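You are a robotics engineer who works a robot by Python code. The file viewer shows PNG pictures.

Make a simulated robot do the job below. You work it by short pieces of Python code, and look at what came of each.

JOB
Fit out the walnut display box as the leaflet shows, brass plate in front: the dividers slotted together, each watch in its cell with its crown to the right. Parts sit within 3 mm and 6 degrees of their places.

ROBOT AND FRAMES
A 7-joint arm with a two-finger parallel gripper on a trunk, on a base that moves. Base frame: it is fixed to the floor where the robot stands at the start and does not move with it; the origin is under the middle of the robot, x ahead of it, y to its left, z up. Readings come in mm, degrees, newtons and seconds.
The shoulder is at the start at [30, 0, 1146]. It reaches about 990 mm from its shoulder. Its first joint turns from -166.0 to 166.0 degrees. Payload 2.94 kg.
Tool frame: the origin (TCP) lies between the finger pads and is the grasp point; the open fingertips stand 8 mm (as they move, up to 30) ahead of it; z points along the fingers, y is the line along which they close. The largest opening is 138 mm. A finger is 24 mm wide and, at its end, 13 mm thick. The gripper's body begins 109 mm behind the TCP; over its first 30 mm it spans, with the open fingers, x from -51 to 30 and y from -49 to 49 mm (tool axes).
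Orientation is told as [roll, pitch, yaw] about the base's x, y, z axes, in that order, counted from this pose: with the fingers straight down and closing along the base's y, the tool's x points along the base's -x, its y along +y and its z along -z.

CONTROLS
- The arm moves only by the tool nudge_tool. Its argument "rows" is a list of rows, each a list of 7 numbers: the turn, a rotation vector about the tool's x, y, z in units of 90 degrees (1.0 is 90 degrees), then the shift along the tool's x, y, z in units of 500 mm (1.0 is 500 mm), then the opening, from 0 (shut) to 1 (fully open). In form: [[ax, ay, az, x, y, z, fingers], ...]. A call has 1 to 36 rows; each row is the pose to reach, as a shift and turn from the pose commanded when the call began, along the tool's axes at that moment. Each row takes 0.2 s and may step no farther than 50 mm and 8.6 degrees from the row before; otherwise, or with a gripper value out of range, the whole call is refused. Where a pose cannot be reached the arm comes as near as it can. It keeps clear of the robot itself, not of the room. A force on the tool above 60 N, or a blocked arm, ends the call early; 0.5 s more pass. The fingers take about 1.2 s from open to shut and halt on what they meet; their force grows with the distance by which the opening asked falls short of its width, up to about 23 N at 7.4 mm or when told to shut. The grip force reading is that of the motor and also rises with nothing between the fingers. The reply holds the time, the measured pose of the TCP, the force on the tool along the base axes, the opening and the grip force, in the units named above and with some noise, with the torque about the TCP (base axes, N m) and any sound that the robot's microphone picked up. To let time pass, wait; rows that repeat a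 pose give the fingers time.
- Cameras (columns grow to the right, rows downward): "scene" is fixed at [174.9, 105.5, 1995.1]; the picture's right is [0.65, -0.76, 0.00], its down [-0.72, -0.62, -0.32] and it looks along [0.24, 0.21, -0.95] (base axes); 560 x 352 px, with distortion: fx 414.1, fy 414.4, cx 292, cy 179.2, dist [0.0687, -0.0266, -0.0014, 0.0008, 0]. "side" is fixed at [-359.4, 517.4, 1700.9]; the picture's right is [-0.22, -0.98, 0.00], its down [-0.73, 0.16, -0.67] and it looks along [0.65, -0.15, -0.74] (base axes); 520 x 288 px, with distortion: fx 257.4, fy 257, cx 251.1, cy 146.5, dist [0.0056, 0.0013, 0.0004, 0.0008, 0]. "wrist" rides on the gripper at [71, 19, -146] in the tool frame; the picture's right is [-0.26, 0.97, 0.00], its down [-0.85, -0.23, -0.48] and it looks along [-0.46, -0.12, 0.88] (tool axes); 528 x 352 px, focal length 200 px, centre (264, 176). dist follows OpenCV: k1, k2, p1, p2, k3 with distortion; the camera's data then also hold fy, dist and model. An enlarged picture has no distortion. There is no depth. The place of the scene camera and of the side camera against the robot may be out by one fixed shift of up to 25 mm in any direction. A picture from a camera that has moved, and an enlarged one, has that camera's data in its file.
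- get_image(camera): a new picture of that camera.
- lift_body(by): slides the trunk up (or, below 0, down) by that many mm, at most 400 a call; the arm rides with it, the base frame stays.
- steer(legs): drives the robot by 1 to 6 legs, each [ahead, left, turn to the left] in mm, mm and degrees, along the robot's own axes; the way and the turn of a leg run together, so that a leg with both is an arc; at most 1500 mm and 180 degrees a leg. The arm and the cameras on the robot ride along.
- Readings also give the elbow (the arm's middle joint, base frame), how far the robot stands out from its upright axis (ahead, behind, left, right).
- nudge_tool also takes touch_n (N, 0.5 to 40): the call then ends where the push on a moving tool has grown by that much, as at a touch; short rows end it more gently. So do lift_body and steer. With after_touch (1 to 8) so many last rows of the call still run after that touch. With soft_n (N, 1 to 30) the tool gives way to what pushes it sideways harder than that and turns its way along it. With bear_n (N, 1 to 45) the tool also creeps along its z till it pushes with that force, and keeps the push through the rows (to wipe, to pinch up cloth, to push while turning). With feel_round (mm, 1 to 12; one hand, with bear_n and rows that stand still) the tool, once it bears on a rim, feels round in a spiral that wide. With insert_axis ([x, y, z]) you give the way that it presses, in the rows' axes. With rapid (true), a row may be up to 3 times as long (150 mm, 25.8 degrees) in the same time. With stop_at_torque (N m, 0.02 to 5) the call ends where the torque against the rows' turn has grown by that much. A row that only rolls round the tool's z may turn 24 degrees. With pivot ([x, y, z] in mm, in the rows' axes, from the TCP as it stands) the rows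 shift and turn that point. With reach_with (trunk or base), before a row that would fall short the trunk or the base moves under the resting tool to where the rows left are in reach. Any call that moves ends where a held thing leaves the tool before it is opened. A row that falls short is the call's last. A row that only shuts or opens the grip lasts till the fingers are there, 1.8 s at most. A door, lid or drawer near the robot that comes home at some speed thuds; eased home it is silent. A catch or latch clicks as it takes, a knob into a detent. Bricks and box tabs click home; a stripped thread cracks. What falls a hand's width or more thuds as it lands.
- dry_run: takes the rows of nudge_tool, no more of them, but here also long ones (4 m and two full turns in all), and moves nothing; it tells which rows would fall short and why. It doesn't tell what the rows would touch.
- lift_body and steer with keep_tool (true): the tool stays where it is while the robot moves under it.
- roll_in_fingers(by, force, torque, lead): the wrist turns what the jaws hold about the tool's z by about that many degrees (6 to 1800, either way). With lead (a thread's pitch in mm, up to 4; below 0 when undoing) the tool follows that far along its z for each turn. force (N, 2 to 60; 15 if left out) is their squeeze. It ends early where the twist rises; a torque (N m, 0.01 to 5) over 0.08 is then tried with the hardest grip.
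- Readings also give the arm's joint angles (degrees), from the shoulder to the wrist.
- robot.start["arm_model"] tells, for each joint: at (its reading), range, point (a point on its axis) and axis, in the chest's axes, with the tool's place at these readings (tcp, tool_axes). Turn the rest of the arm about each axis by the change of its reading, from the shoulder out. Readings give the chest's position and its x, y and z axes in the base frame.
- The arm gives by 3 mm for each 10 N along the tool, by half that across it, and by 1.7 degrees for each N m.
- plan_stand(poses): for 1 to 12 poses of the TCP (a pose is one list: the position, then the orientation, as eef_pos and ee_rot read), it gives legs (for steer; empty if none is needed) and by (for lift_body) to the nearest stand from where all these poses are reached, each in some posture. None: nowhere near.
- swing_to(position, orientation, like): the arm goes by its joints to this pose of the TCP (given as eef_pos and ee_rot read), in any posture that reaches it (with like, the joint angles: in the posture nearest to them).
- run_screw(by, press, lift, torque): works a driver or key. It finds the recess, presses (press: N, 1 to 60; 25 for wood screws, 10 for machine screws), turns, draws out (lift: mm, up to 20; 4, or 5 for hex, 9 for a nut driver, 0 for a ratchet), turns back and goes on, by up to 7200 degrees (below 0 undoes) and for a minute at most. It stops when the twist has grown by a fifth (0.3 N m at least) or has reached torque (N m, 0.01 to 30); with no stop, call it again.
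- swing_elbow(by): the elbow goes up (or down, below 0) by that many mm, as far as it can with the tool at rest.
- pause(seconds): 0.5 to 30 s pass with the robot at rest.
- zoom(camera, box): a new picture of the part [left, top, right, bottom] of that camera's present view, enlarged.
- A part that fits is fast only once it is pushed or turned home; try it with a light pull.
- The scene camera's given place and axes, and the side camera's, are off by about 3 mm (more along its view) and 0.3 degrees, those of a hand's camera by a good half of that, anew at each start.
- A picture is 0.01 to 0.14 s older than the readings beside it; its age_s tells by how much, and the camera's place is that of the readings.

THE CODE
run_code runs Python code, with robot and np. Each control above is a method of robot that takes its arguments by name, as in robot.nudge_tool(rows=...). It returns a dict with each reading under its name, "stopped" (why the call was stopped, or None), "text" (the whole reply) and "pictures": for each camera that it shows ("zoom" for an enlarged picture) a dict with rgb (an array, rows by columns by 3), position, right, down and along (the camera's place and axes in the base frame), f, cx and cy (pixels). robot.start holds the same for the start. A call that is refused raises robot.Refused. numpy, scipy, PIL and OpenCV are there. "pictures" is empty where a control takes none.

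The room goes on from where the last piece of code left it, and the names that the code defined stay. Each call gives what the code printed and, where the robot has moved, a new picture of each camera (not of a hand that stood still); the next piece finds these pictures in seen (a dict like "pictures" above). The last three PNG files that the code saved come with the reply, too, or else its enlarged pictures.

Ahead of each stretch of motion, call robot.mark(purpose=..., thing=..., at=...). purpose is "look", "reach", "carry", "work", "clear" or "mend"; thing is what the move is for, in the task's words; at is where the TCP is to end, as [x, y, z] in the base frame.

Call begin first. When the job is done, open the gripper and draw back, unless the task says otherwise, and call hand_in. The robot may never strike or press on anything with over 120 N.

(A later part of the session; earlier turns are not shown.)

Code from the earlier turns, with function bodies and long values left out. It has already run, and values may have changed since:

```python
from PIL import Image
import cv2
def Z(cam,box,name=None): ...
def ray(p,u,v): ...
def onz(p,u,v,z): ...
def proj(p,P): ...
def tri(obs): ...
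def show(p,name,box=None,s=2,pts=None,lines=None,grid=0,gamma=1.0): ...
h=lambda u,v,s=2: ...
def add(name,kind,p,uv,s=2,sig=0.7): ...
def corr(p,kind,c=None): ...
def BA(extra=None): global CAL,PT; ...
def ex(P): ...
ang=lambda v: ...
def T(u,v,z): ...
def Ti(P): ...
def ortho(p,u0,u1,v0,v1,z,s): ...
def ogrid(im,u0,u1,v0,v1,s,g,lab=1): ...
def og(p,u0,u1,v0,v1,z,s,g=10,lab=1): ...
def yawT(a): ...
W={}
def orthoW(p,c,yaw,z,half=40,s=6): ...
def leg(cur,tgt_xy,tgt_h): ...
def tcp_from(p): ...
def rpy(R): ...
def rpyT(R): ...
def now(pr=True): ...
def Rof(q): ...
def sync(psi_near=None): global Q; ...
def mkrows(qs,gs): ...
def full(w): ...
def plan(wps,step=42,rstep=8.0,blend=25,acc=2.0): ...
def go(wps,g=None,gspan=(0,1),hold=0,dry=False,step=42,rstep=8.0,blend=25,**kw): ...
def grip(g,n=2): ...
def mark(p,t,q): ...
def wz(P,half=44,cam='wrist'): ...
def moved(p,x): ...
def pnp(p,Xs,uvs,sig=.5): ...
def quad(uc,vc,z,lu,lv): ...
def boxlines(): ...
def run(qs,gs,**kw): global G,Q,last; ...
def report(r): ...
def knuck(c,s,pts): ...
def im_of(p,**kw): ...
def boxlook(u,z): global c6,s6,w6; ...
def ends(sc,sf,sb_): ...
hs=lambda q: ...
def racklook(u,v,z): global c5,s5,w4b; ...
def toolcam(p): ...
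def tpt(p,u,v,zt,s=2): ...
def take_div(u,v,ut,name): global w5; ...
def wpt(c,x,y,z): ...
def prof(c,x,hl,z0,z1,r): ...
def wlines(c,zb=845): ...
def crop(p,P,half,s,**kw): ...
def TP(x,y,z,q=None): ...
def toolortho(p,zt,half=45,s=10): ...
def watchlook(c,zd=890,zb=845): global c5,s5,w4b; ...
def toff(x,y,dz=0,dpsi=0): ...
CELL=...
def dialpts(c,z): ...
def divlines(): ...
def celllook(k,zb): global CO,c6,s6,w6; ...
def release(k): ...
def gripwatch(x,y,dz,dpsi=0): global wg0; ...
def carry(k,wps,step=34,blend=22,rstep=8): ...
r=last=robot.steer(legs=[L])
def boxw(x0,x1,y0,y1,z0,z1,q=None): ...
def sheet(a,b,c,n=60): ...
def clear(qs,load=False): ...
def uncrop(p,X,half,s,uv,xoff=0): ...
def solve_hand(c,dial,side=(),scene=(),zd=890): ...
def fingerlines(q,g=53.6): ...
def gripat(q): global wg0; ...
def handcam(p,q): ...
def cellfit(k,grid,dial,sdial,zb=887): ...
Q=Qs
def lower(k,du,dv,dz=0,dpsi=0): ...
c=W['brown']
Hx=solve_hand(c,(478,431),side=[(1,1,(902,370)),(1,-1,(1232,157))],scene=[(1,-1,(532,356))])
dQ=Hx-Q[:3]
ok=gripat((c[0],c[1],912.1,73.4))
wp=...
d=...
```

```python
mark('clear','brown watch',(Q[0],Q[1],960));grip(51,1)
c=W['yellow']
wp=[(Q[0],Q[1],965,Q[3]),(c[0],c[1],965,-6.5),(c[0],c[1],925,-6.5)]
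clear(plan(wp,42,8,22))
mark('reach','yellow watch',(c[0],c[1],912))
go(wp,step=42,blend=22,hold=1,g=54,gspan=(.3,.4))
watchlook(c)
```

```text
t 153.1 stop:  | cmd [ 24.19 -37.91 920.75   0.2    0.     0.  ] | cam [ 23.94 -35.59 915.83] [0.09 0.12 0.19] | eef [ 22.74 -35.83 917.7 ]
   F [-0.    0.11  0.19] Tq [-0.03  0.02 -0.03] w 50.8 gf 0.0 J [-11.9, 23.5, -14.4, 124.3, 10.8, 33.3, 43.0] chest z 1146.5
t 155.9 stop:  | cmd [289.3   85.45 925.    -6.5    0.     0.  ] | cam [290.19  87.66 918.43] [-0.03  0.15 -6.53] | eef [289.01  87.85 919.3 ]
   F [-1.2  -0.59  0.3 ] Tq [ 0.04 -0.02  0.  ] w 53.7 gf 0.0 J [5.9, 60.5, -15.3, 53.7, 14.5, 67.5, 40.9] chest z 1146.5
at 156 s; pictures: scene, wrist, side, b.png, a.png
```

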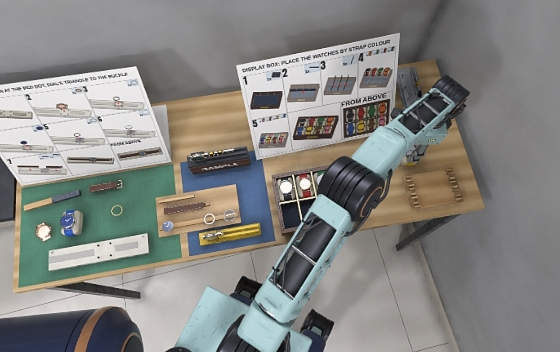

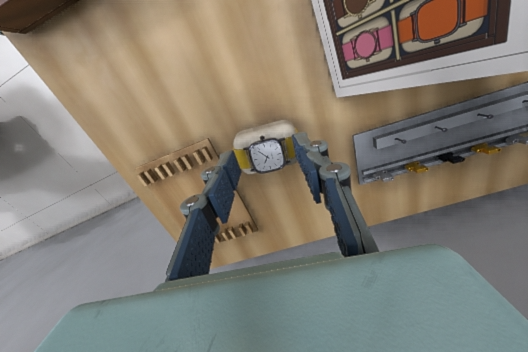

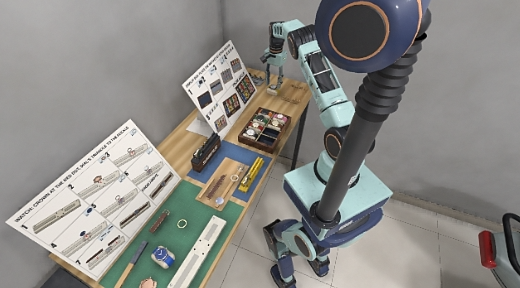

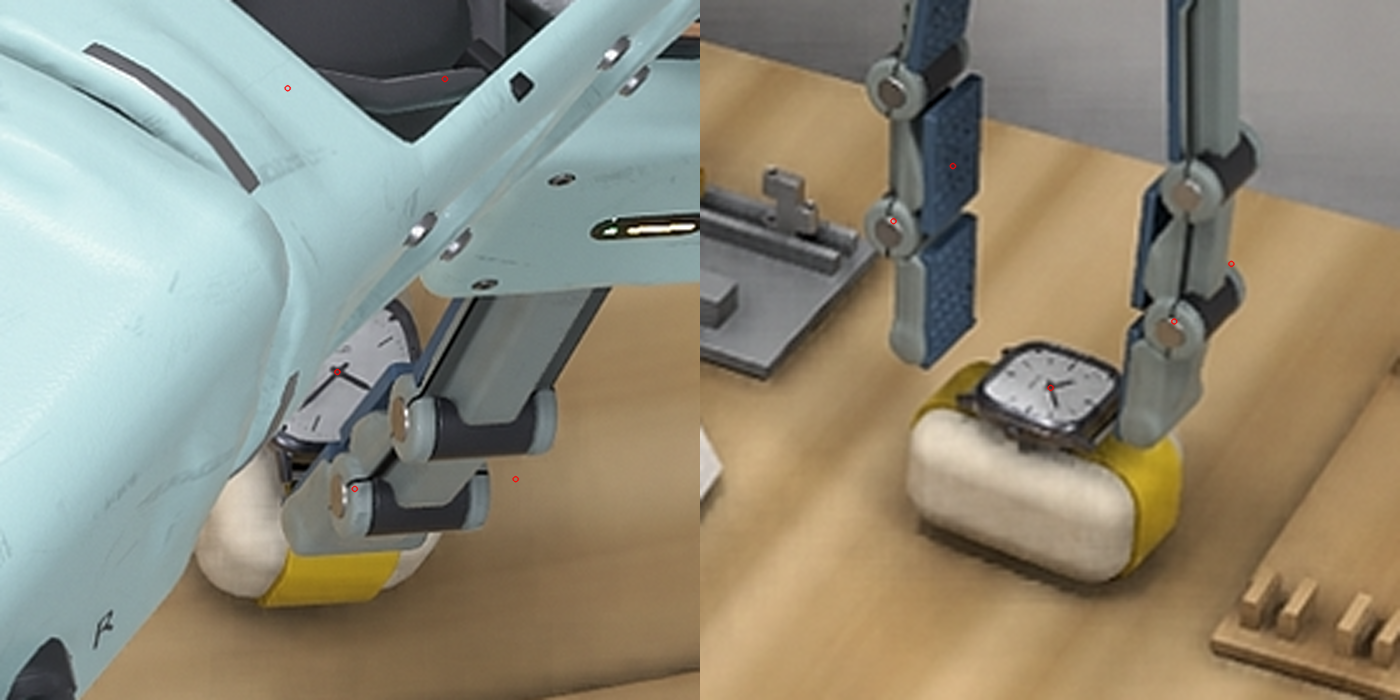

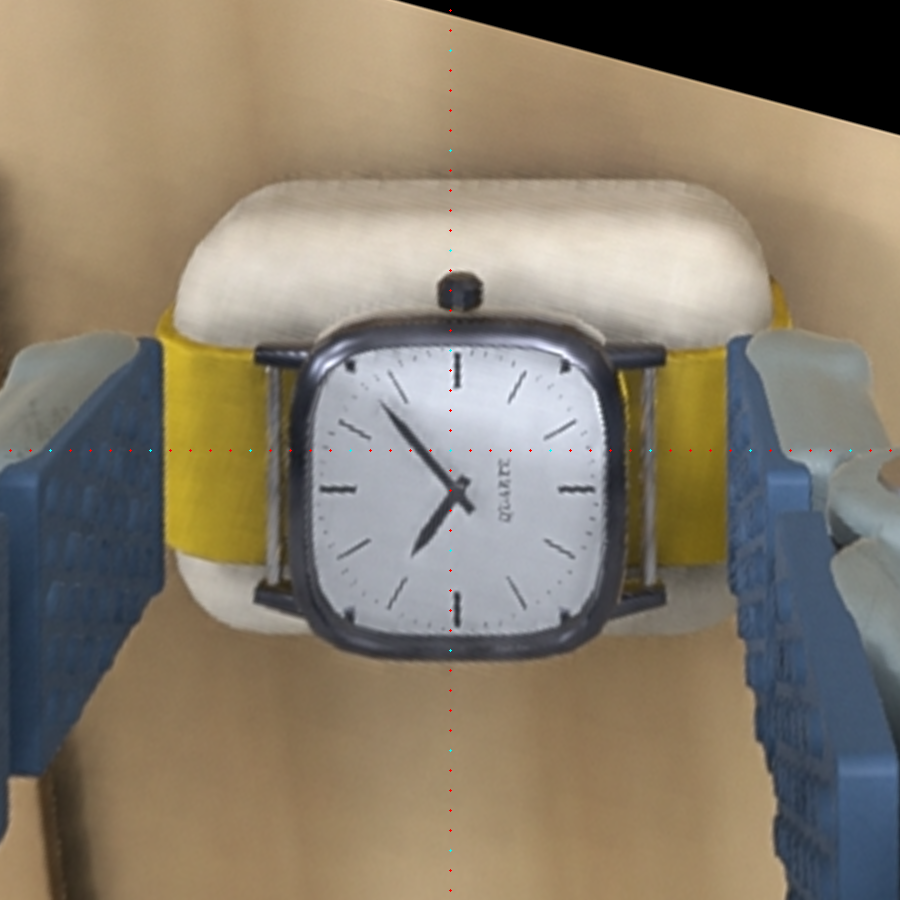

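```python
Hx=solve_hand(c,(457.5,489.5),side=[(1,1,(889,231)),(1,-1,(1169,331))],scene=[(1,-1,(336,495))])
Hx[2]=max(Hx[2],923.2);dQ=Hx-Q[:3]
Q[:3]=Hx
ok=gripat((c[0],c[1],912.0,-6.5));print(ok)
if ok:
    tg=np.array([-25.9+3.2,-37.9+0.1,956.5])+dQ
    wp=[(c[0],c[1],995,-6.5),(tg[0],tg[1],1000,180),(*tg,180)]
    clear(plan(wp,34,8,22),True)
    carry('yellow',wp,blend=20,rstep=8.3)
    celllook('yellow',887)
```

```text
hand [285.8   84.96 924.17] minus Q [-3.51 -0.49 -0.83] minus watch [-3.51 -0.49] res [-0.09 -0.38  0.2   0.07  0.07  0.12 -0.33 -0.12] sd [0.26 0.18 0.43]
t 157.3 stop:  | cmd [289.3   85.45 912.    -6.5    0.     0.  ] | cam [294.19  89.13 906.46] [-0.    0.03 -6.56] | eef [291.59  88.79 908.9 ]
   F [-0.03 -0.28  0.4 ] Tq [-0.01  0.   -0.04] w 53.7 gf 0.0 J [6.2, 62.0, -15.1, 52.6, 14.6, 67.0, 40.9] chest z 1146.5
t 158.6 stop:  | cmd [289.3   85.45 912.    -6.5    0.     0.  ] | cam [294.12  89.06 906.57] [-0.    0.03 -6.56] | eef [291.59  88.79 909.1 ]
   F [ 0.12 -0.16  0.04] Tq [ 0.02  0.01 -0.04] w 41.7 gf 22.6 J [6.2, 62.0, -15.1, 52.6, 14.6, 67.0, 40.9] chest z 1146.5
True
t 165.0 stop:  | cmd [-26.21 -38.29 955.67 180.     0.     0.  ] | cam [-21.79 -34.8  953.13] [ -0.2   -0.53 179.84] | eef [-22.18 -35.06 952.2 ]
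   F [-0.06  0.08 -0.9 ] Tq [-0.02 -0.03  0.02] w 41.7 gf 22.2 J [17.2, 16.6, 24.5, 127.9, -10.4, 37.4, -111.6] chest z 1146.5
at 165 s; pictures: scene, wrist, side, c.png, b.png, a.png
```

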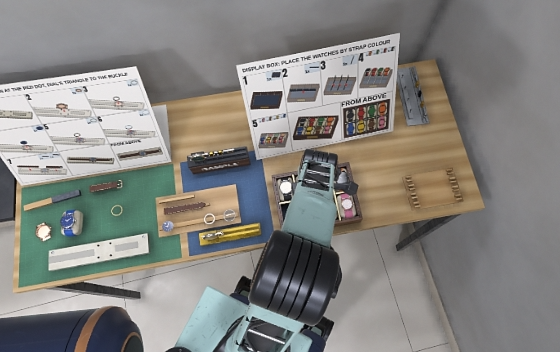

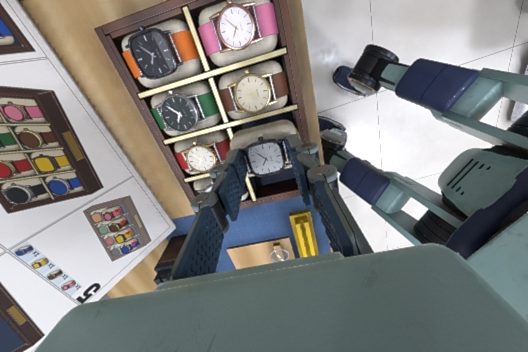

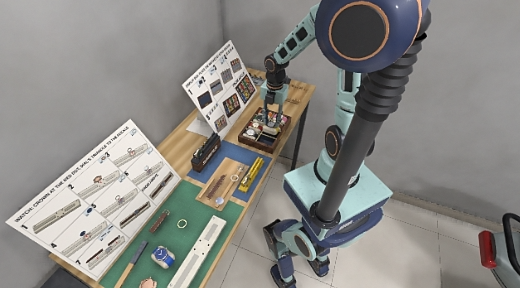

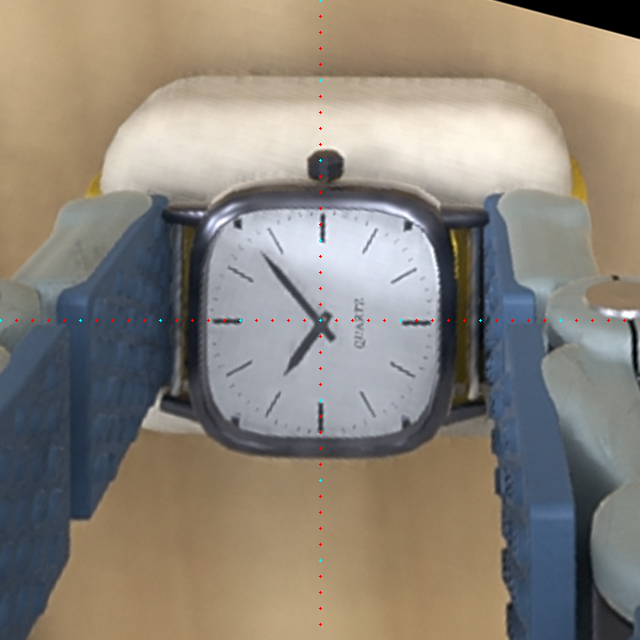

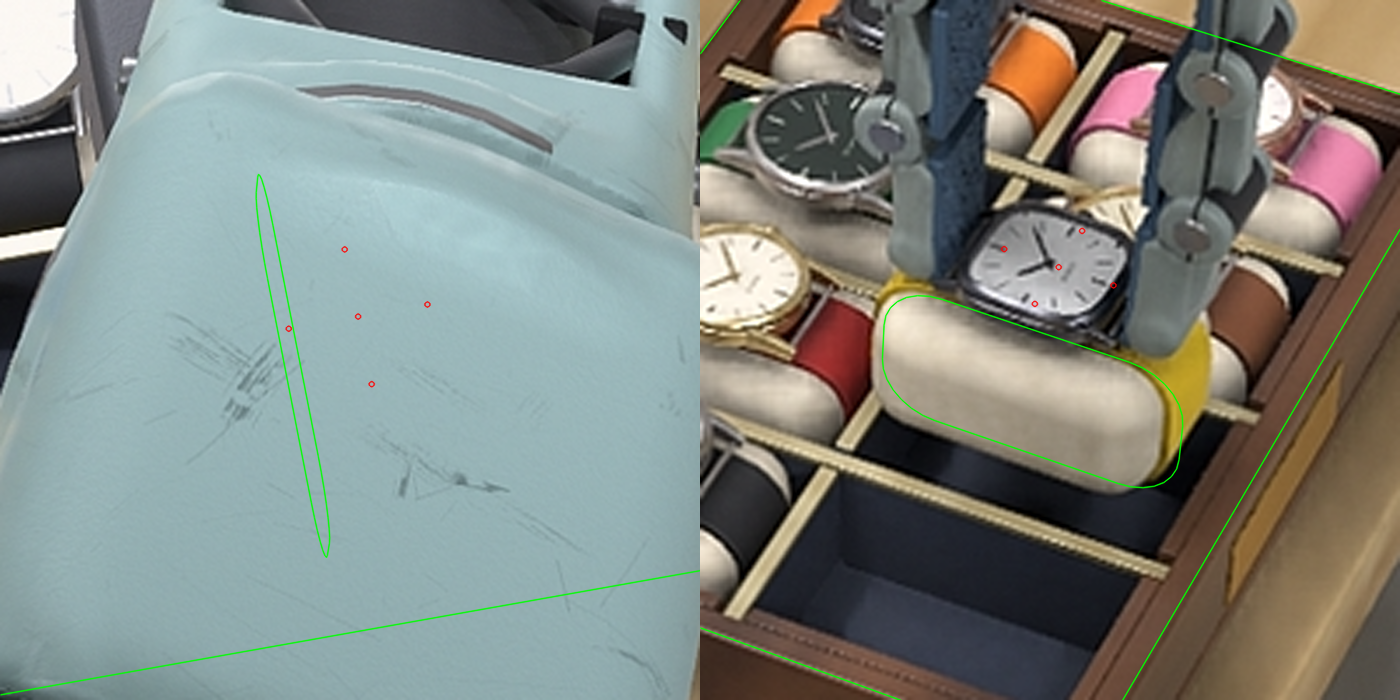

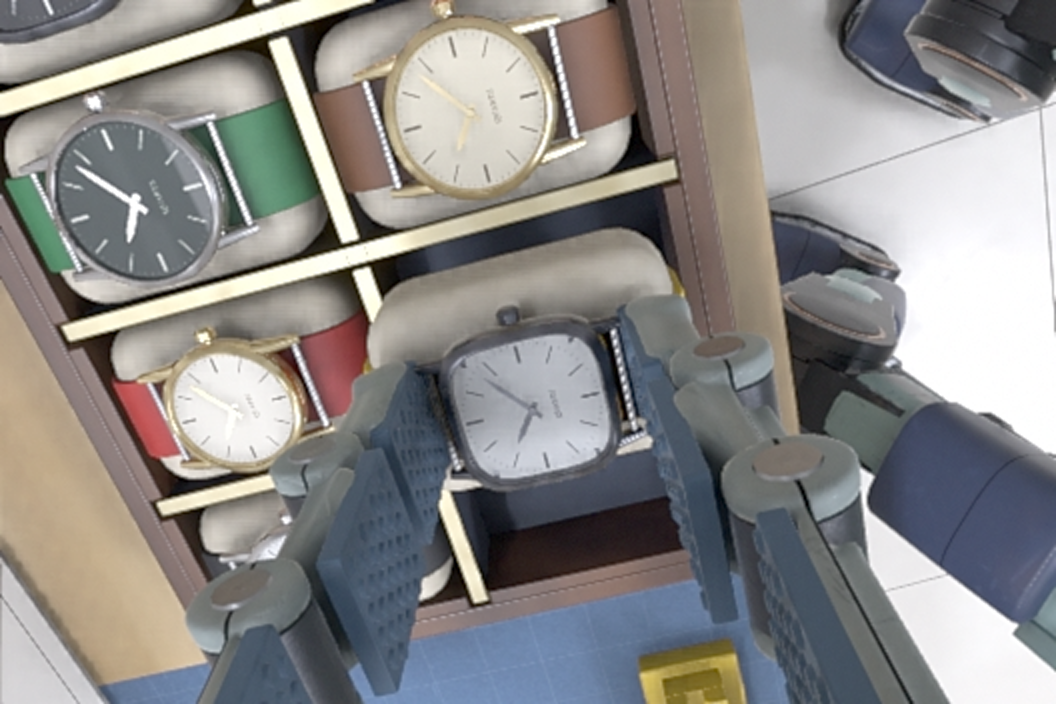

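```python
d,hq=cellfit('yellow',[((0,77),(65,333)),((0,-77),(677,169)),((-51.7,77),(159,509)),((3.5,0),(350,241)),((-3.5,0),(361,269)),((-104.8,0),(480,603))],(533,408),(1048,264))
if np.linalg.norm(d[:2]-[0,2.4])<1.6:
    r=lower('yellow',-d[0],-d[1],-d[2]-0.3,180.7-hq[3])
```

```text
hand [-26.42 -35.78 954.61 180.14  -0.11  -0.53] watch off [-1.13  1.77  0.11] res [ 0.73  1.09 -1.38  0.33 -0.93 -0.94  1.68  0.25  0.95  0.4  -0.28 -1.43  0.55 -0.    0.2   1.74]
t 167.6 stop: stopped in row 9: the force on the tool changed by as much as was asked; the commanded pos | cmd [-25.07 -40.06 918.77 180.56   0.     0.  ] | cam [-20.87 -38.15 915.23] [  -0.53   -0.2  -179.5 ] | eef [-21.74 -37.66 916.3 ]
   F [ 0.64  2.07 -0.2 ] Tq [ 0.07 -0.06  0.03] w 41.7 gf 22.8 J [15.1, 21.3, 22.1, 129.8, -14.9, 30.8, -108.6] chest z 1146.5
at 168 s; pictures: scene, wrist, side, b.png, a.png
```

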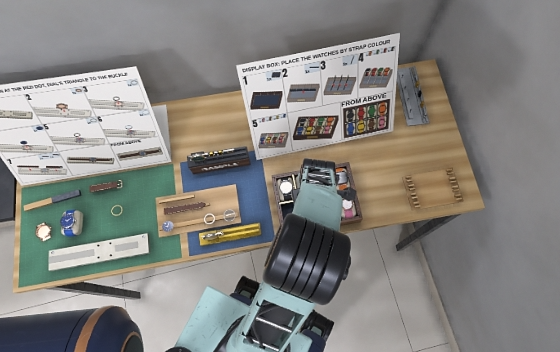

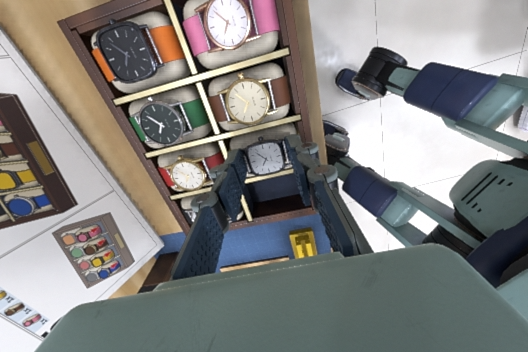

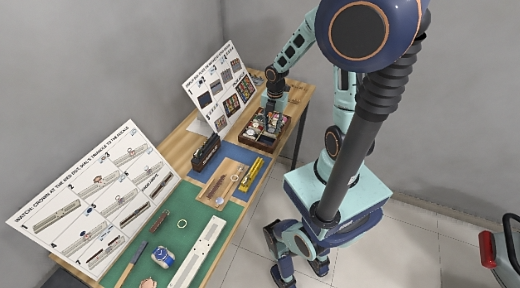

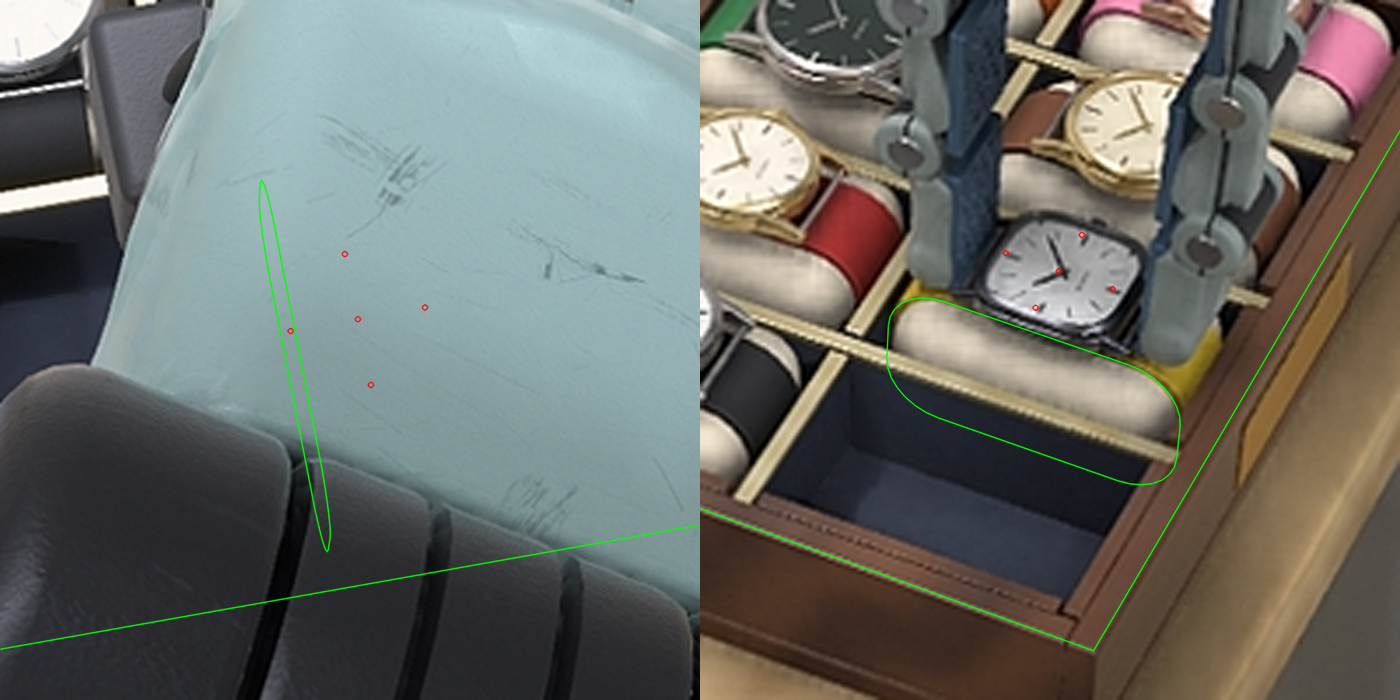

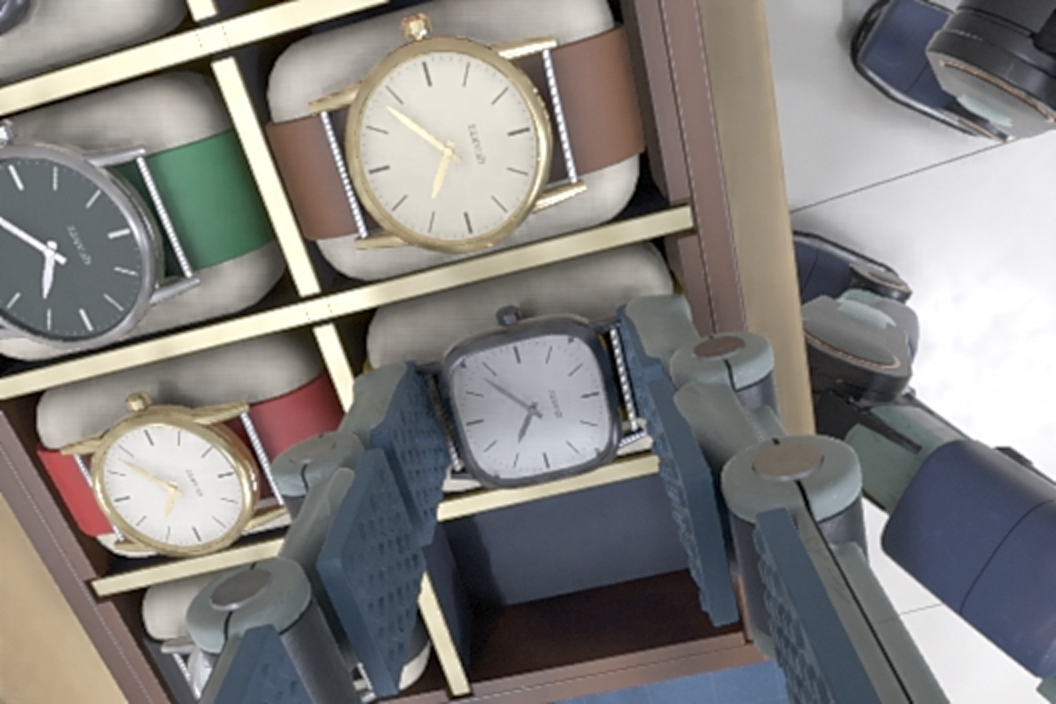

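```python
mark('clear','yellow watch',(Q[0],Q[1],960));grip(50,1)
c=W['blue'];c[0]+=0.4
wp=[(Q[0],Q[1],975,Q[3]),(c[0]-3,c[1],975,175),(c[0]-3,c[1],924,175)]
clear(plan(wp,44,8,25))
mark('reach','blue watch',(c[0],c[1],912))
go(wp,step=44,blend=25,hold=1,g=54,gspan=(.3,.35))
watchlook(c)
```

```text
t 168.2 stop:  | cmd [-25.07 -40.06 918.77 180.56   0.     0.  ] | cam [-20.33 -40.02 914.87] [   0.02   -0.22 -179.57] | eef [-21.79 -40.14 916.  ]
   F [0.3  0.87 0.05] Tq [-0.03 -0.03 -0.03] w 49.4 gf 0.1 J [14.9, 21.5, 22.0, 129.6, -15.0, 31.4, -108.4] chest z 1146.5
t 172.4 stop:  | cmd [-670.32   50.01  924.    175.      0.      0.  ] | cam [-664.99   51.38  921.96] [ -0.11  -0.34 174.75] | eef [-667.82   49.87  922.5 ]
   F [ 1.15  0.16 -0.7 ] Tq [ 0.03 -0.02 -0.04] w 53.6 gf 0.0 J [-67.4, 52.6, 30.8, 74.5, -28.1, 60.0, -19.2] chest z 1146.5
at 172 s; pictures: scene, wrist, side, b.png, a.png
```

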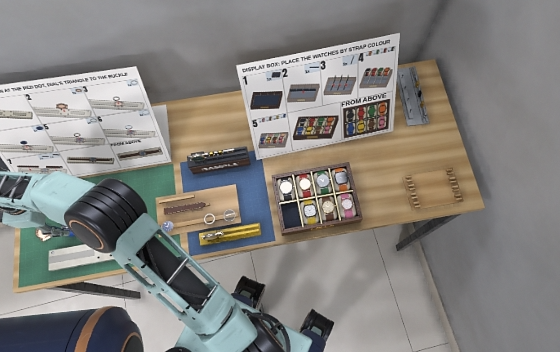

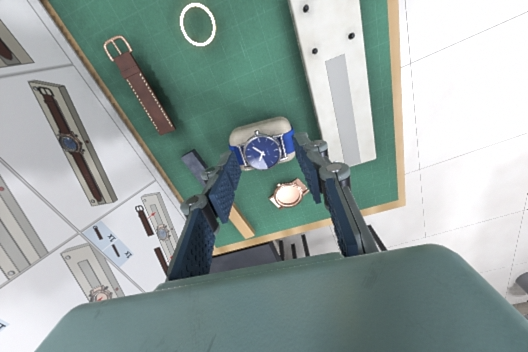

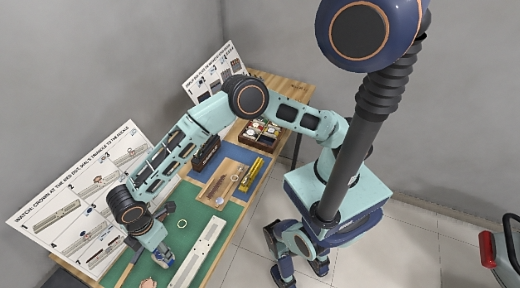

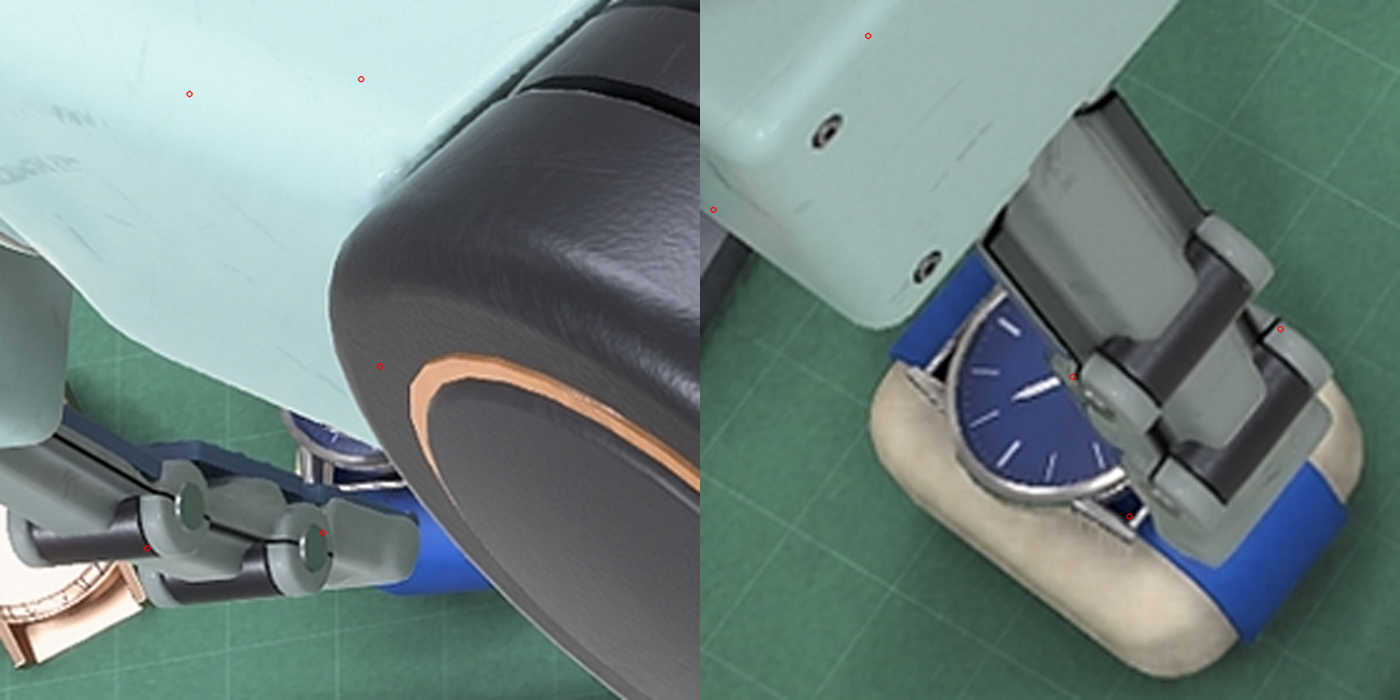

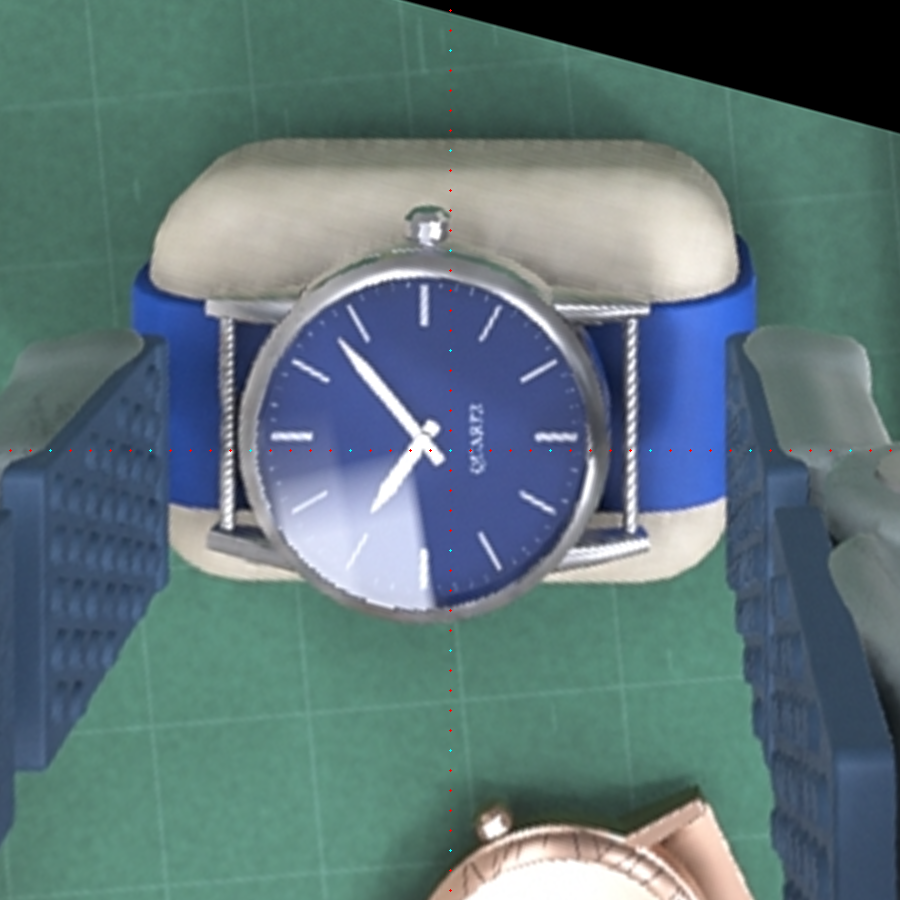

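```python
Hx=solve_hand(c,(424,437),scene=[(1,1,(316,549))])
Hx=Ti(T(c[0],c[1],890)-Rof(Q)@np.array([0.4,-2.8,36.3]));print(Hx);dQ=Hx-Q[:3]
Q[:3]=Hx
ok=gripat((c[0],c[1],912.0,175));print(ok)
if ok and last['gripper_width']>42:
    tg=np.array([-77.6+0.3,-37.9-1.0,955.5])+dQ
    wp=[(c[0],c[1],1000,175),(tg[0],tg[1],1000,180.2),(*tg,180.2)]
    clear(plan(wp,38,8,22),True)
    carry('blue',wp,step=38,blend=25)
    celllook('blue',887)
```

```text
hand [-669.97   47.98  920.99] minus Q [ 0.35 -2.04 -3.01] minus watch [-2.65 -2.04] res [-0.11 -0.06  0.06 -0.07] sd [0.86 0.46 1.84]
[-667.96   47.26  926.3 ]
t 173.8 stop:  | cmd [-667.32   50.01  912.    175.      0.      0.  ] | cam [-665.84   53.03  906.73] [ -0.25  -0.36 174.85] | eef [-667.28   53.65  908.1 ]
   F [ 0.06 -0.08 -0.4 ] Tq [-0.03  0.    0.01] w 53.6 gf 0.1 J [-67.5, 54.0, 30.3, 74.3, -28.6, 58.8, -19.3] chest z 1146.5
t 175.2 stop:  | cmd [-667.32   50.01  912.    175.      0.      0.  ] | cam [-665.83   53.06  906.73] [ -0.26  -0.35 174.86] | eef [-667.28   53.65  908.1 ]
   F [0.09 0.08 0.11] Tq [ 0.05 -0.04  0.01] w 45.6 gf 21.0 J [-67.5, 54.0, 30.3, 74.3, -28.6, 58.8, -19.3] chest z 1146.5
True
t 180.2 stop:  | cmd [-74.94 -41.65 957.8  180.2    0.     0.  ] | cam [-70.63 -37.76 952.6 ] [  -0.15   -0.12 -179.93] | eef [-71.5  -37.59 952.3 ]
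   F [ 0.96 -0.38  0.1 ] Tq [0.01 0.02 0.02] w 45.6 gf 20.3 J [8.0, 13.0, 21.7, 132.6, -7.9, 35.5, -107.0] chest z 1146.5
at 180 s; pictures: scene, wrist, side, c.png, b.png, a.png
```

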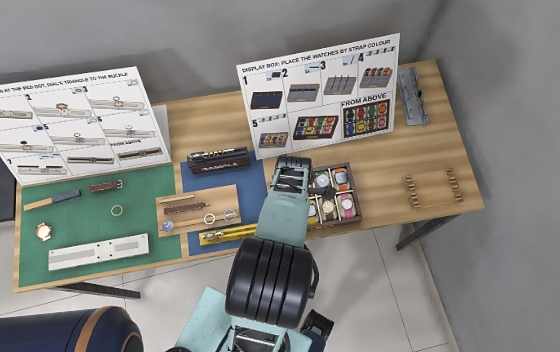

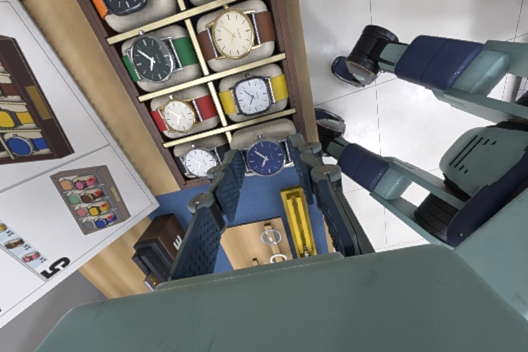

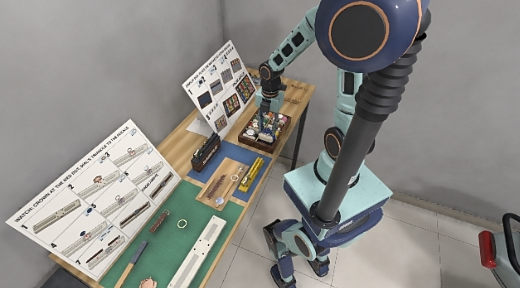

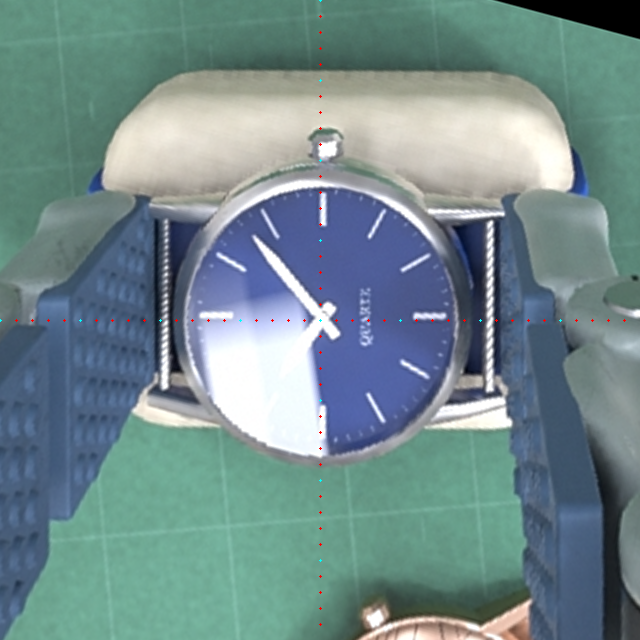

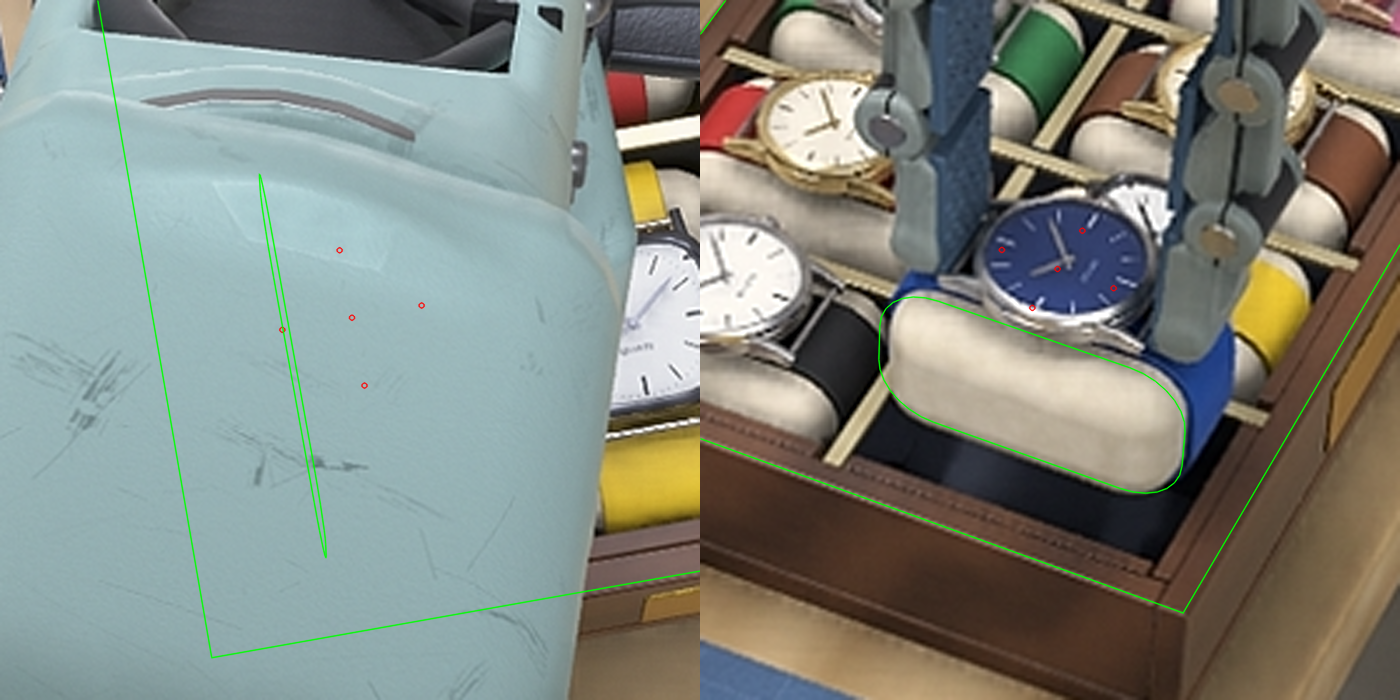

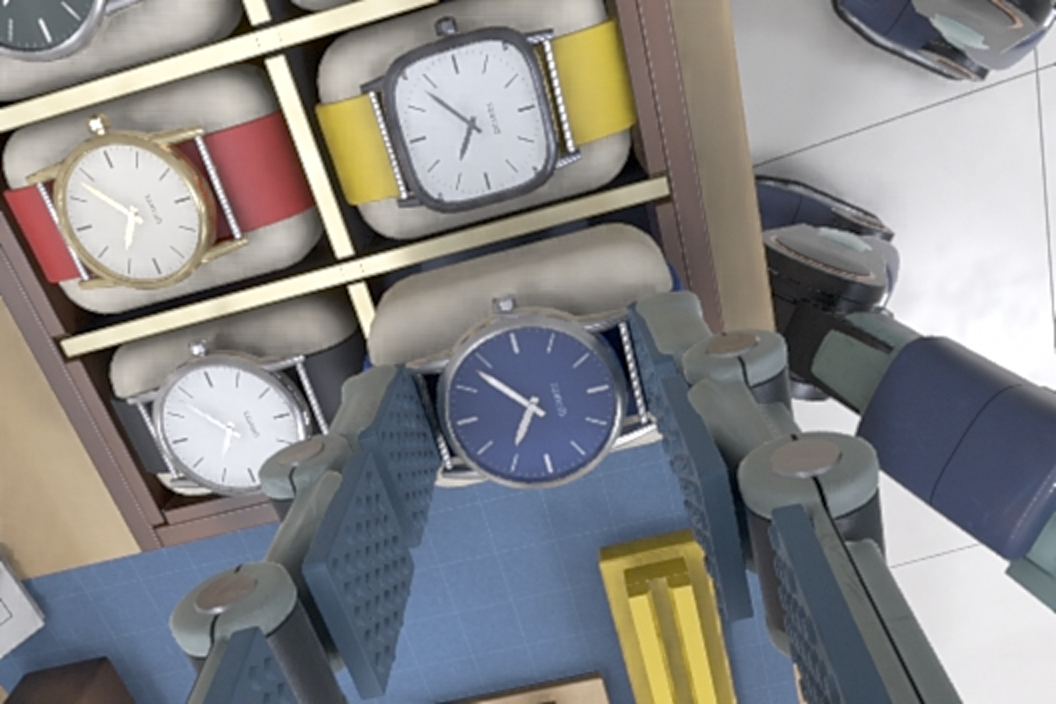

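```python
gr=[((-51.7,77),(64,349)),((-51.7,-77),(667,187)),((-48.2,0),(346,257)),((-55.2,0),(356,284)),((-3.5,0),(274,57)),((3.5,0),(260,25))]
d0,_=cellfit('blue',gr,(533,405),None)
d,hq=cellfit('blue',gr,(533,405),(1066,260))
if np.linalg.norm(d[:2]-[2.7,-0.5])<1.6:
    r=lower('blue',-d[0],-d0[1],-d[2]-0.3,0)
```

```text
hand [-75.59 -38.58 954.27 179.98  -0.22  -0.14] watch off [ 2.18 -1.15 -0.23] res [-0.84  0.32 -0.81 -0.98  0.03  0.1   0.06  0.67  0.19  1.02  1.19 -1.05 -0.46 -0.16]
hand [-75.45 -38.55 954.94 179.98  -0.13  -0.19] watch off [ 2.29 -1.15  0.43] res [-0.35  0.12 -1.32 -1.1   0.17 -0.07  0.18  0.45  0.45  1.24  1.47 -0.76  0.13 -0.48  0.5   0.97]
t 182.3 stop:  | cmd [-77.23 -40.5  919.57 180.2    0.     0.  ] | cam [-73.89 -36.08 914.91] [  -0.2    -0.2  -179.84] | eef [-74.97 -34.74 916.7 ]
   F [ 1.71 -0.68  2.  ] Tq [-0.02 -0.03  0.05] w 45.6 gf 21.3 J [5.2, 18.6, 19.7, 133.7, -12.4, 29.1, -102.2] chest z 1146.5
at 182 s; pictures: scene, wrist, side, b.png, a.png
```

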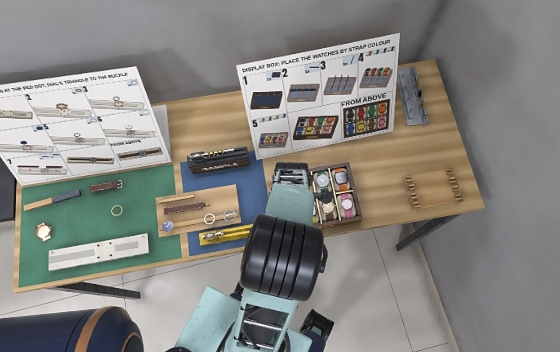

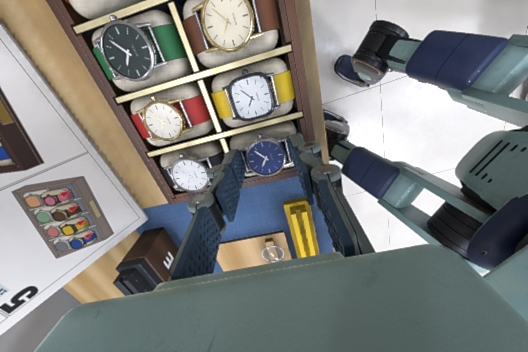

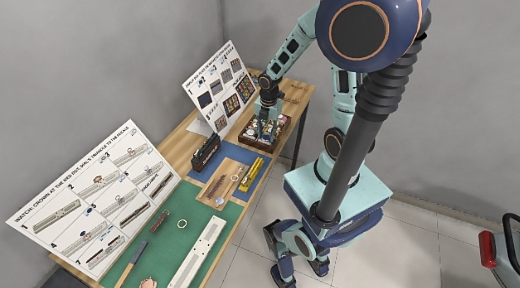

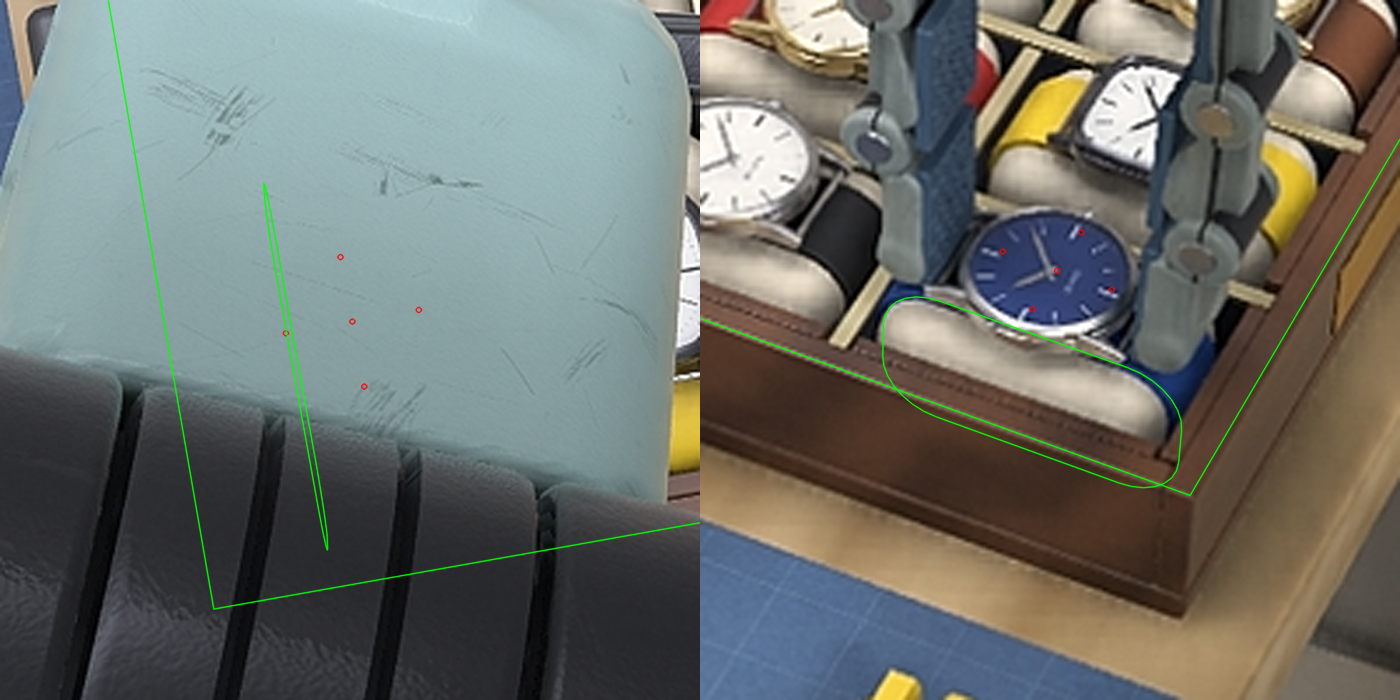

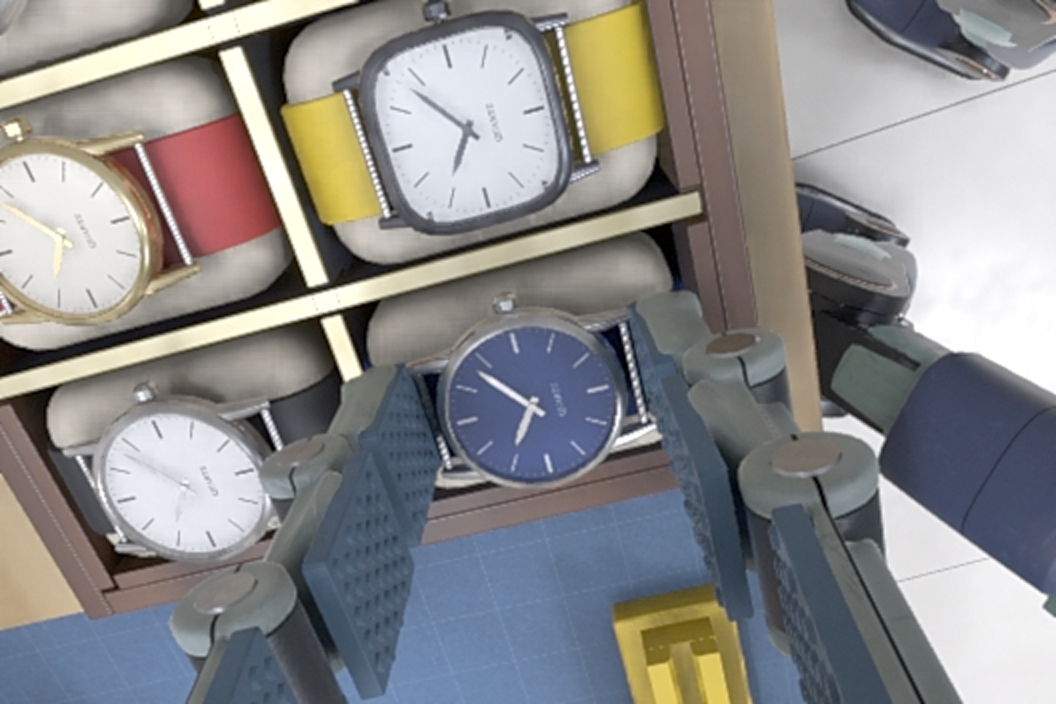

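```python
mark('clear','blue watch',(-310,-10,1080));grip(53,1)
go([(Q[0],Q[1],985,Q[3]),(-310,-10,1080,170)],step=42,blend=25,g=138,gspan=(.35,1))
cF=wz(T(0,0,890),54,'scene');sF=wz(T(0,0,885),44,'side')
cc,cs=corr(cF,'scene'),corr(sF,'side')
im=ortho(cc,-120,120,-98,92,897,5)
for k,(u,v) in CELL.items():
    for a,b in((0,0),(12.5,0),(-12.5,0),(0,12.5),(0,-12.5)):
        cv2.circle(im,(int(((u+a+120)*5-.5)*16),int(((92-v-b)*5-.5)*16)),15*16 if a==b else 30,(255,0,0),1,cv2.LINE_AA,4)
Image.fromarray(im).save('a.png')
show(cs,'b.png',box=[80,10,440,289],s=3,pts=[T(*CELL[k],897) for k in CELL],lines=boxlines()[:1])
Image.fromarray(np.vstack([im_of(robot.start['pictures']['scene'],box=[0,20,520,300],s=2),im_of(robot.get_image(camera='scene')['pictures']['scene'],box=[0,20,520,300],s=2)])).save('c.png')
```

```text
t 183.0 stop:  | cmd [-77.23 -40.5  919.57 180.2    0.     0.  ] | cam [-74.43 -36.49 914.6 ] [  -0.21   -0.03 -179.82] | eef [-75.4  -36.12 914.3 ]
   F [0.41 0.16 2.3 ] Tq [ 0.01 -0.03  0.  ] w 52.6 gf 0.2 J [5.1, 18.6, 19.6, 133.9, -12.5, 28.9, -102.0] chest z 1146.4
t 185.3 stop:  | cmd [-310.  -10. 1080.  170.    0.    0.] | cam [-309.14   -6.51 1075.73] [ -0.04  -0.18 169.89] | eef [-310.88   -6.32 1074.9 ]
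   F [-0.56  0.06 -0.4 ] Tq [ 0.   -0.04  0.03] w 137.8 gf 0.0 J [-12.7, 1.4, 40.5, 121.2, -1.0, 57.7, -62.7] chest z 1146.5
at 185 s; pictures: scene, wrist, side, a.png, b.png, c.png
```

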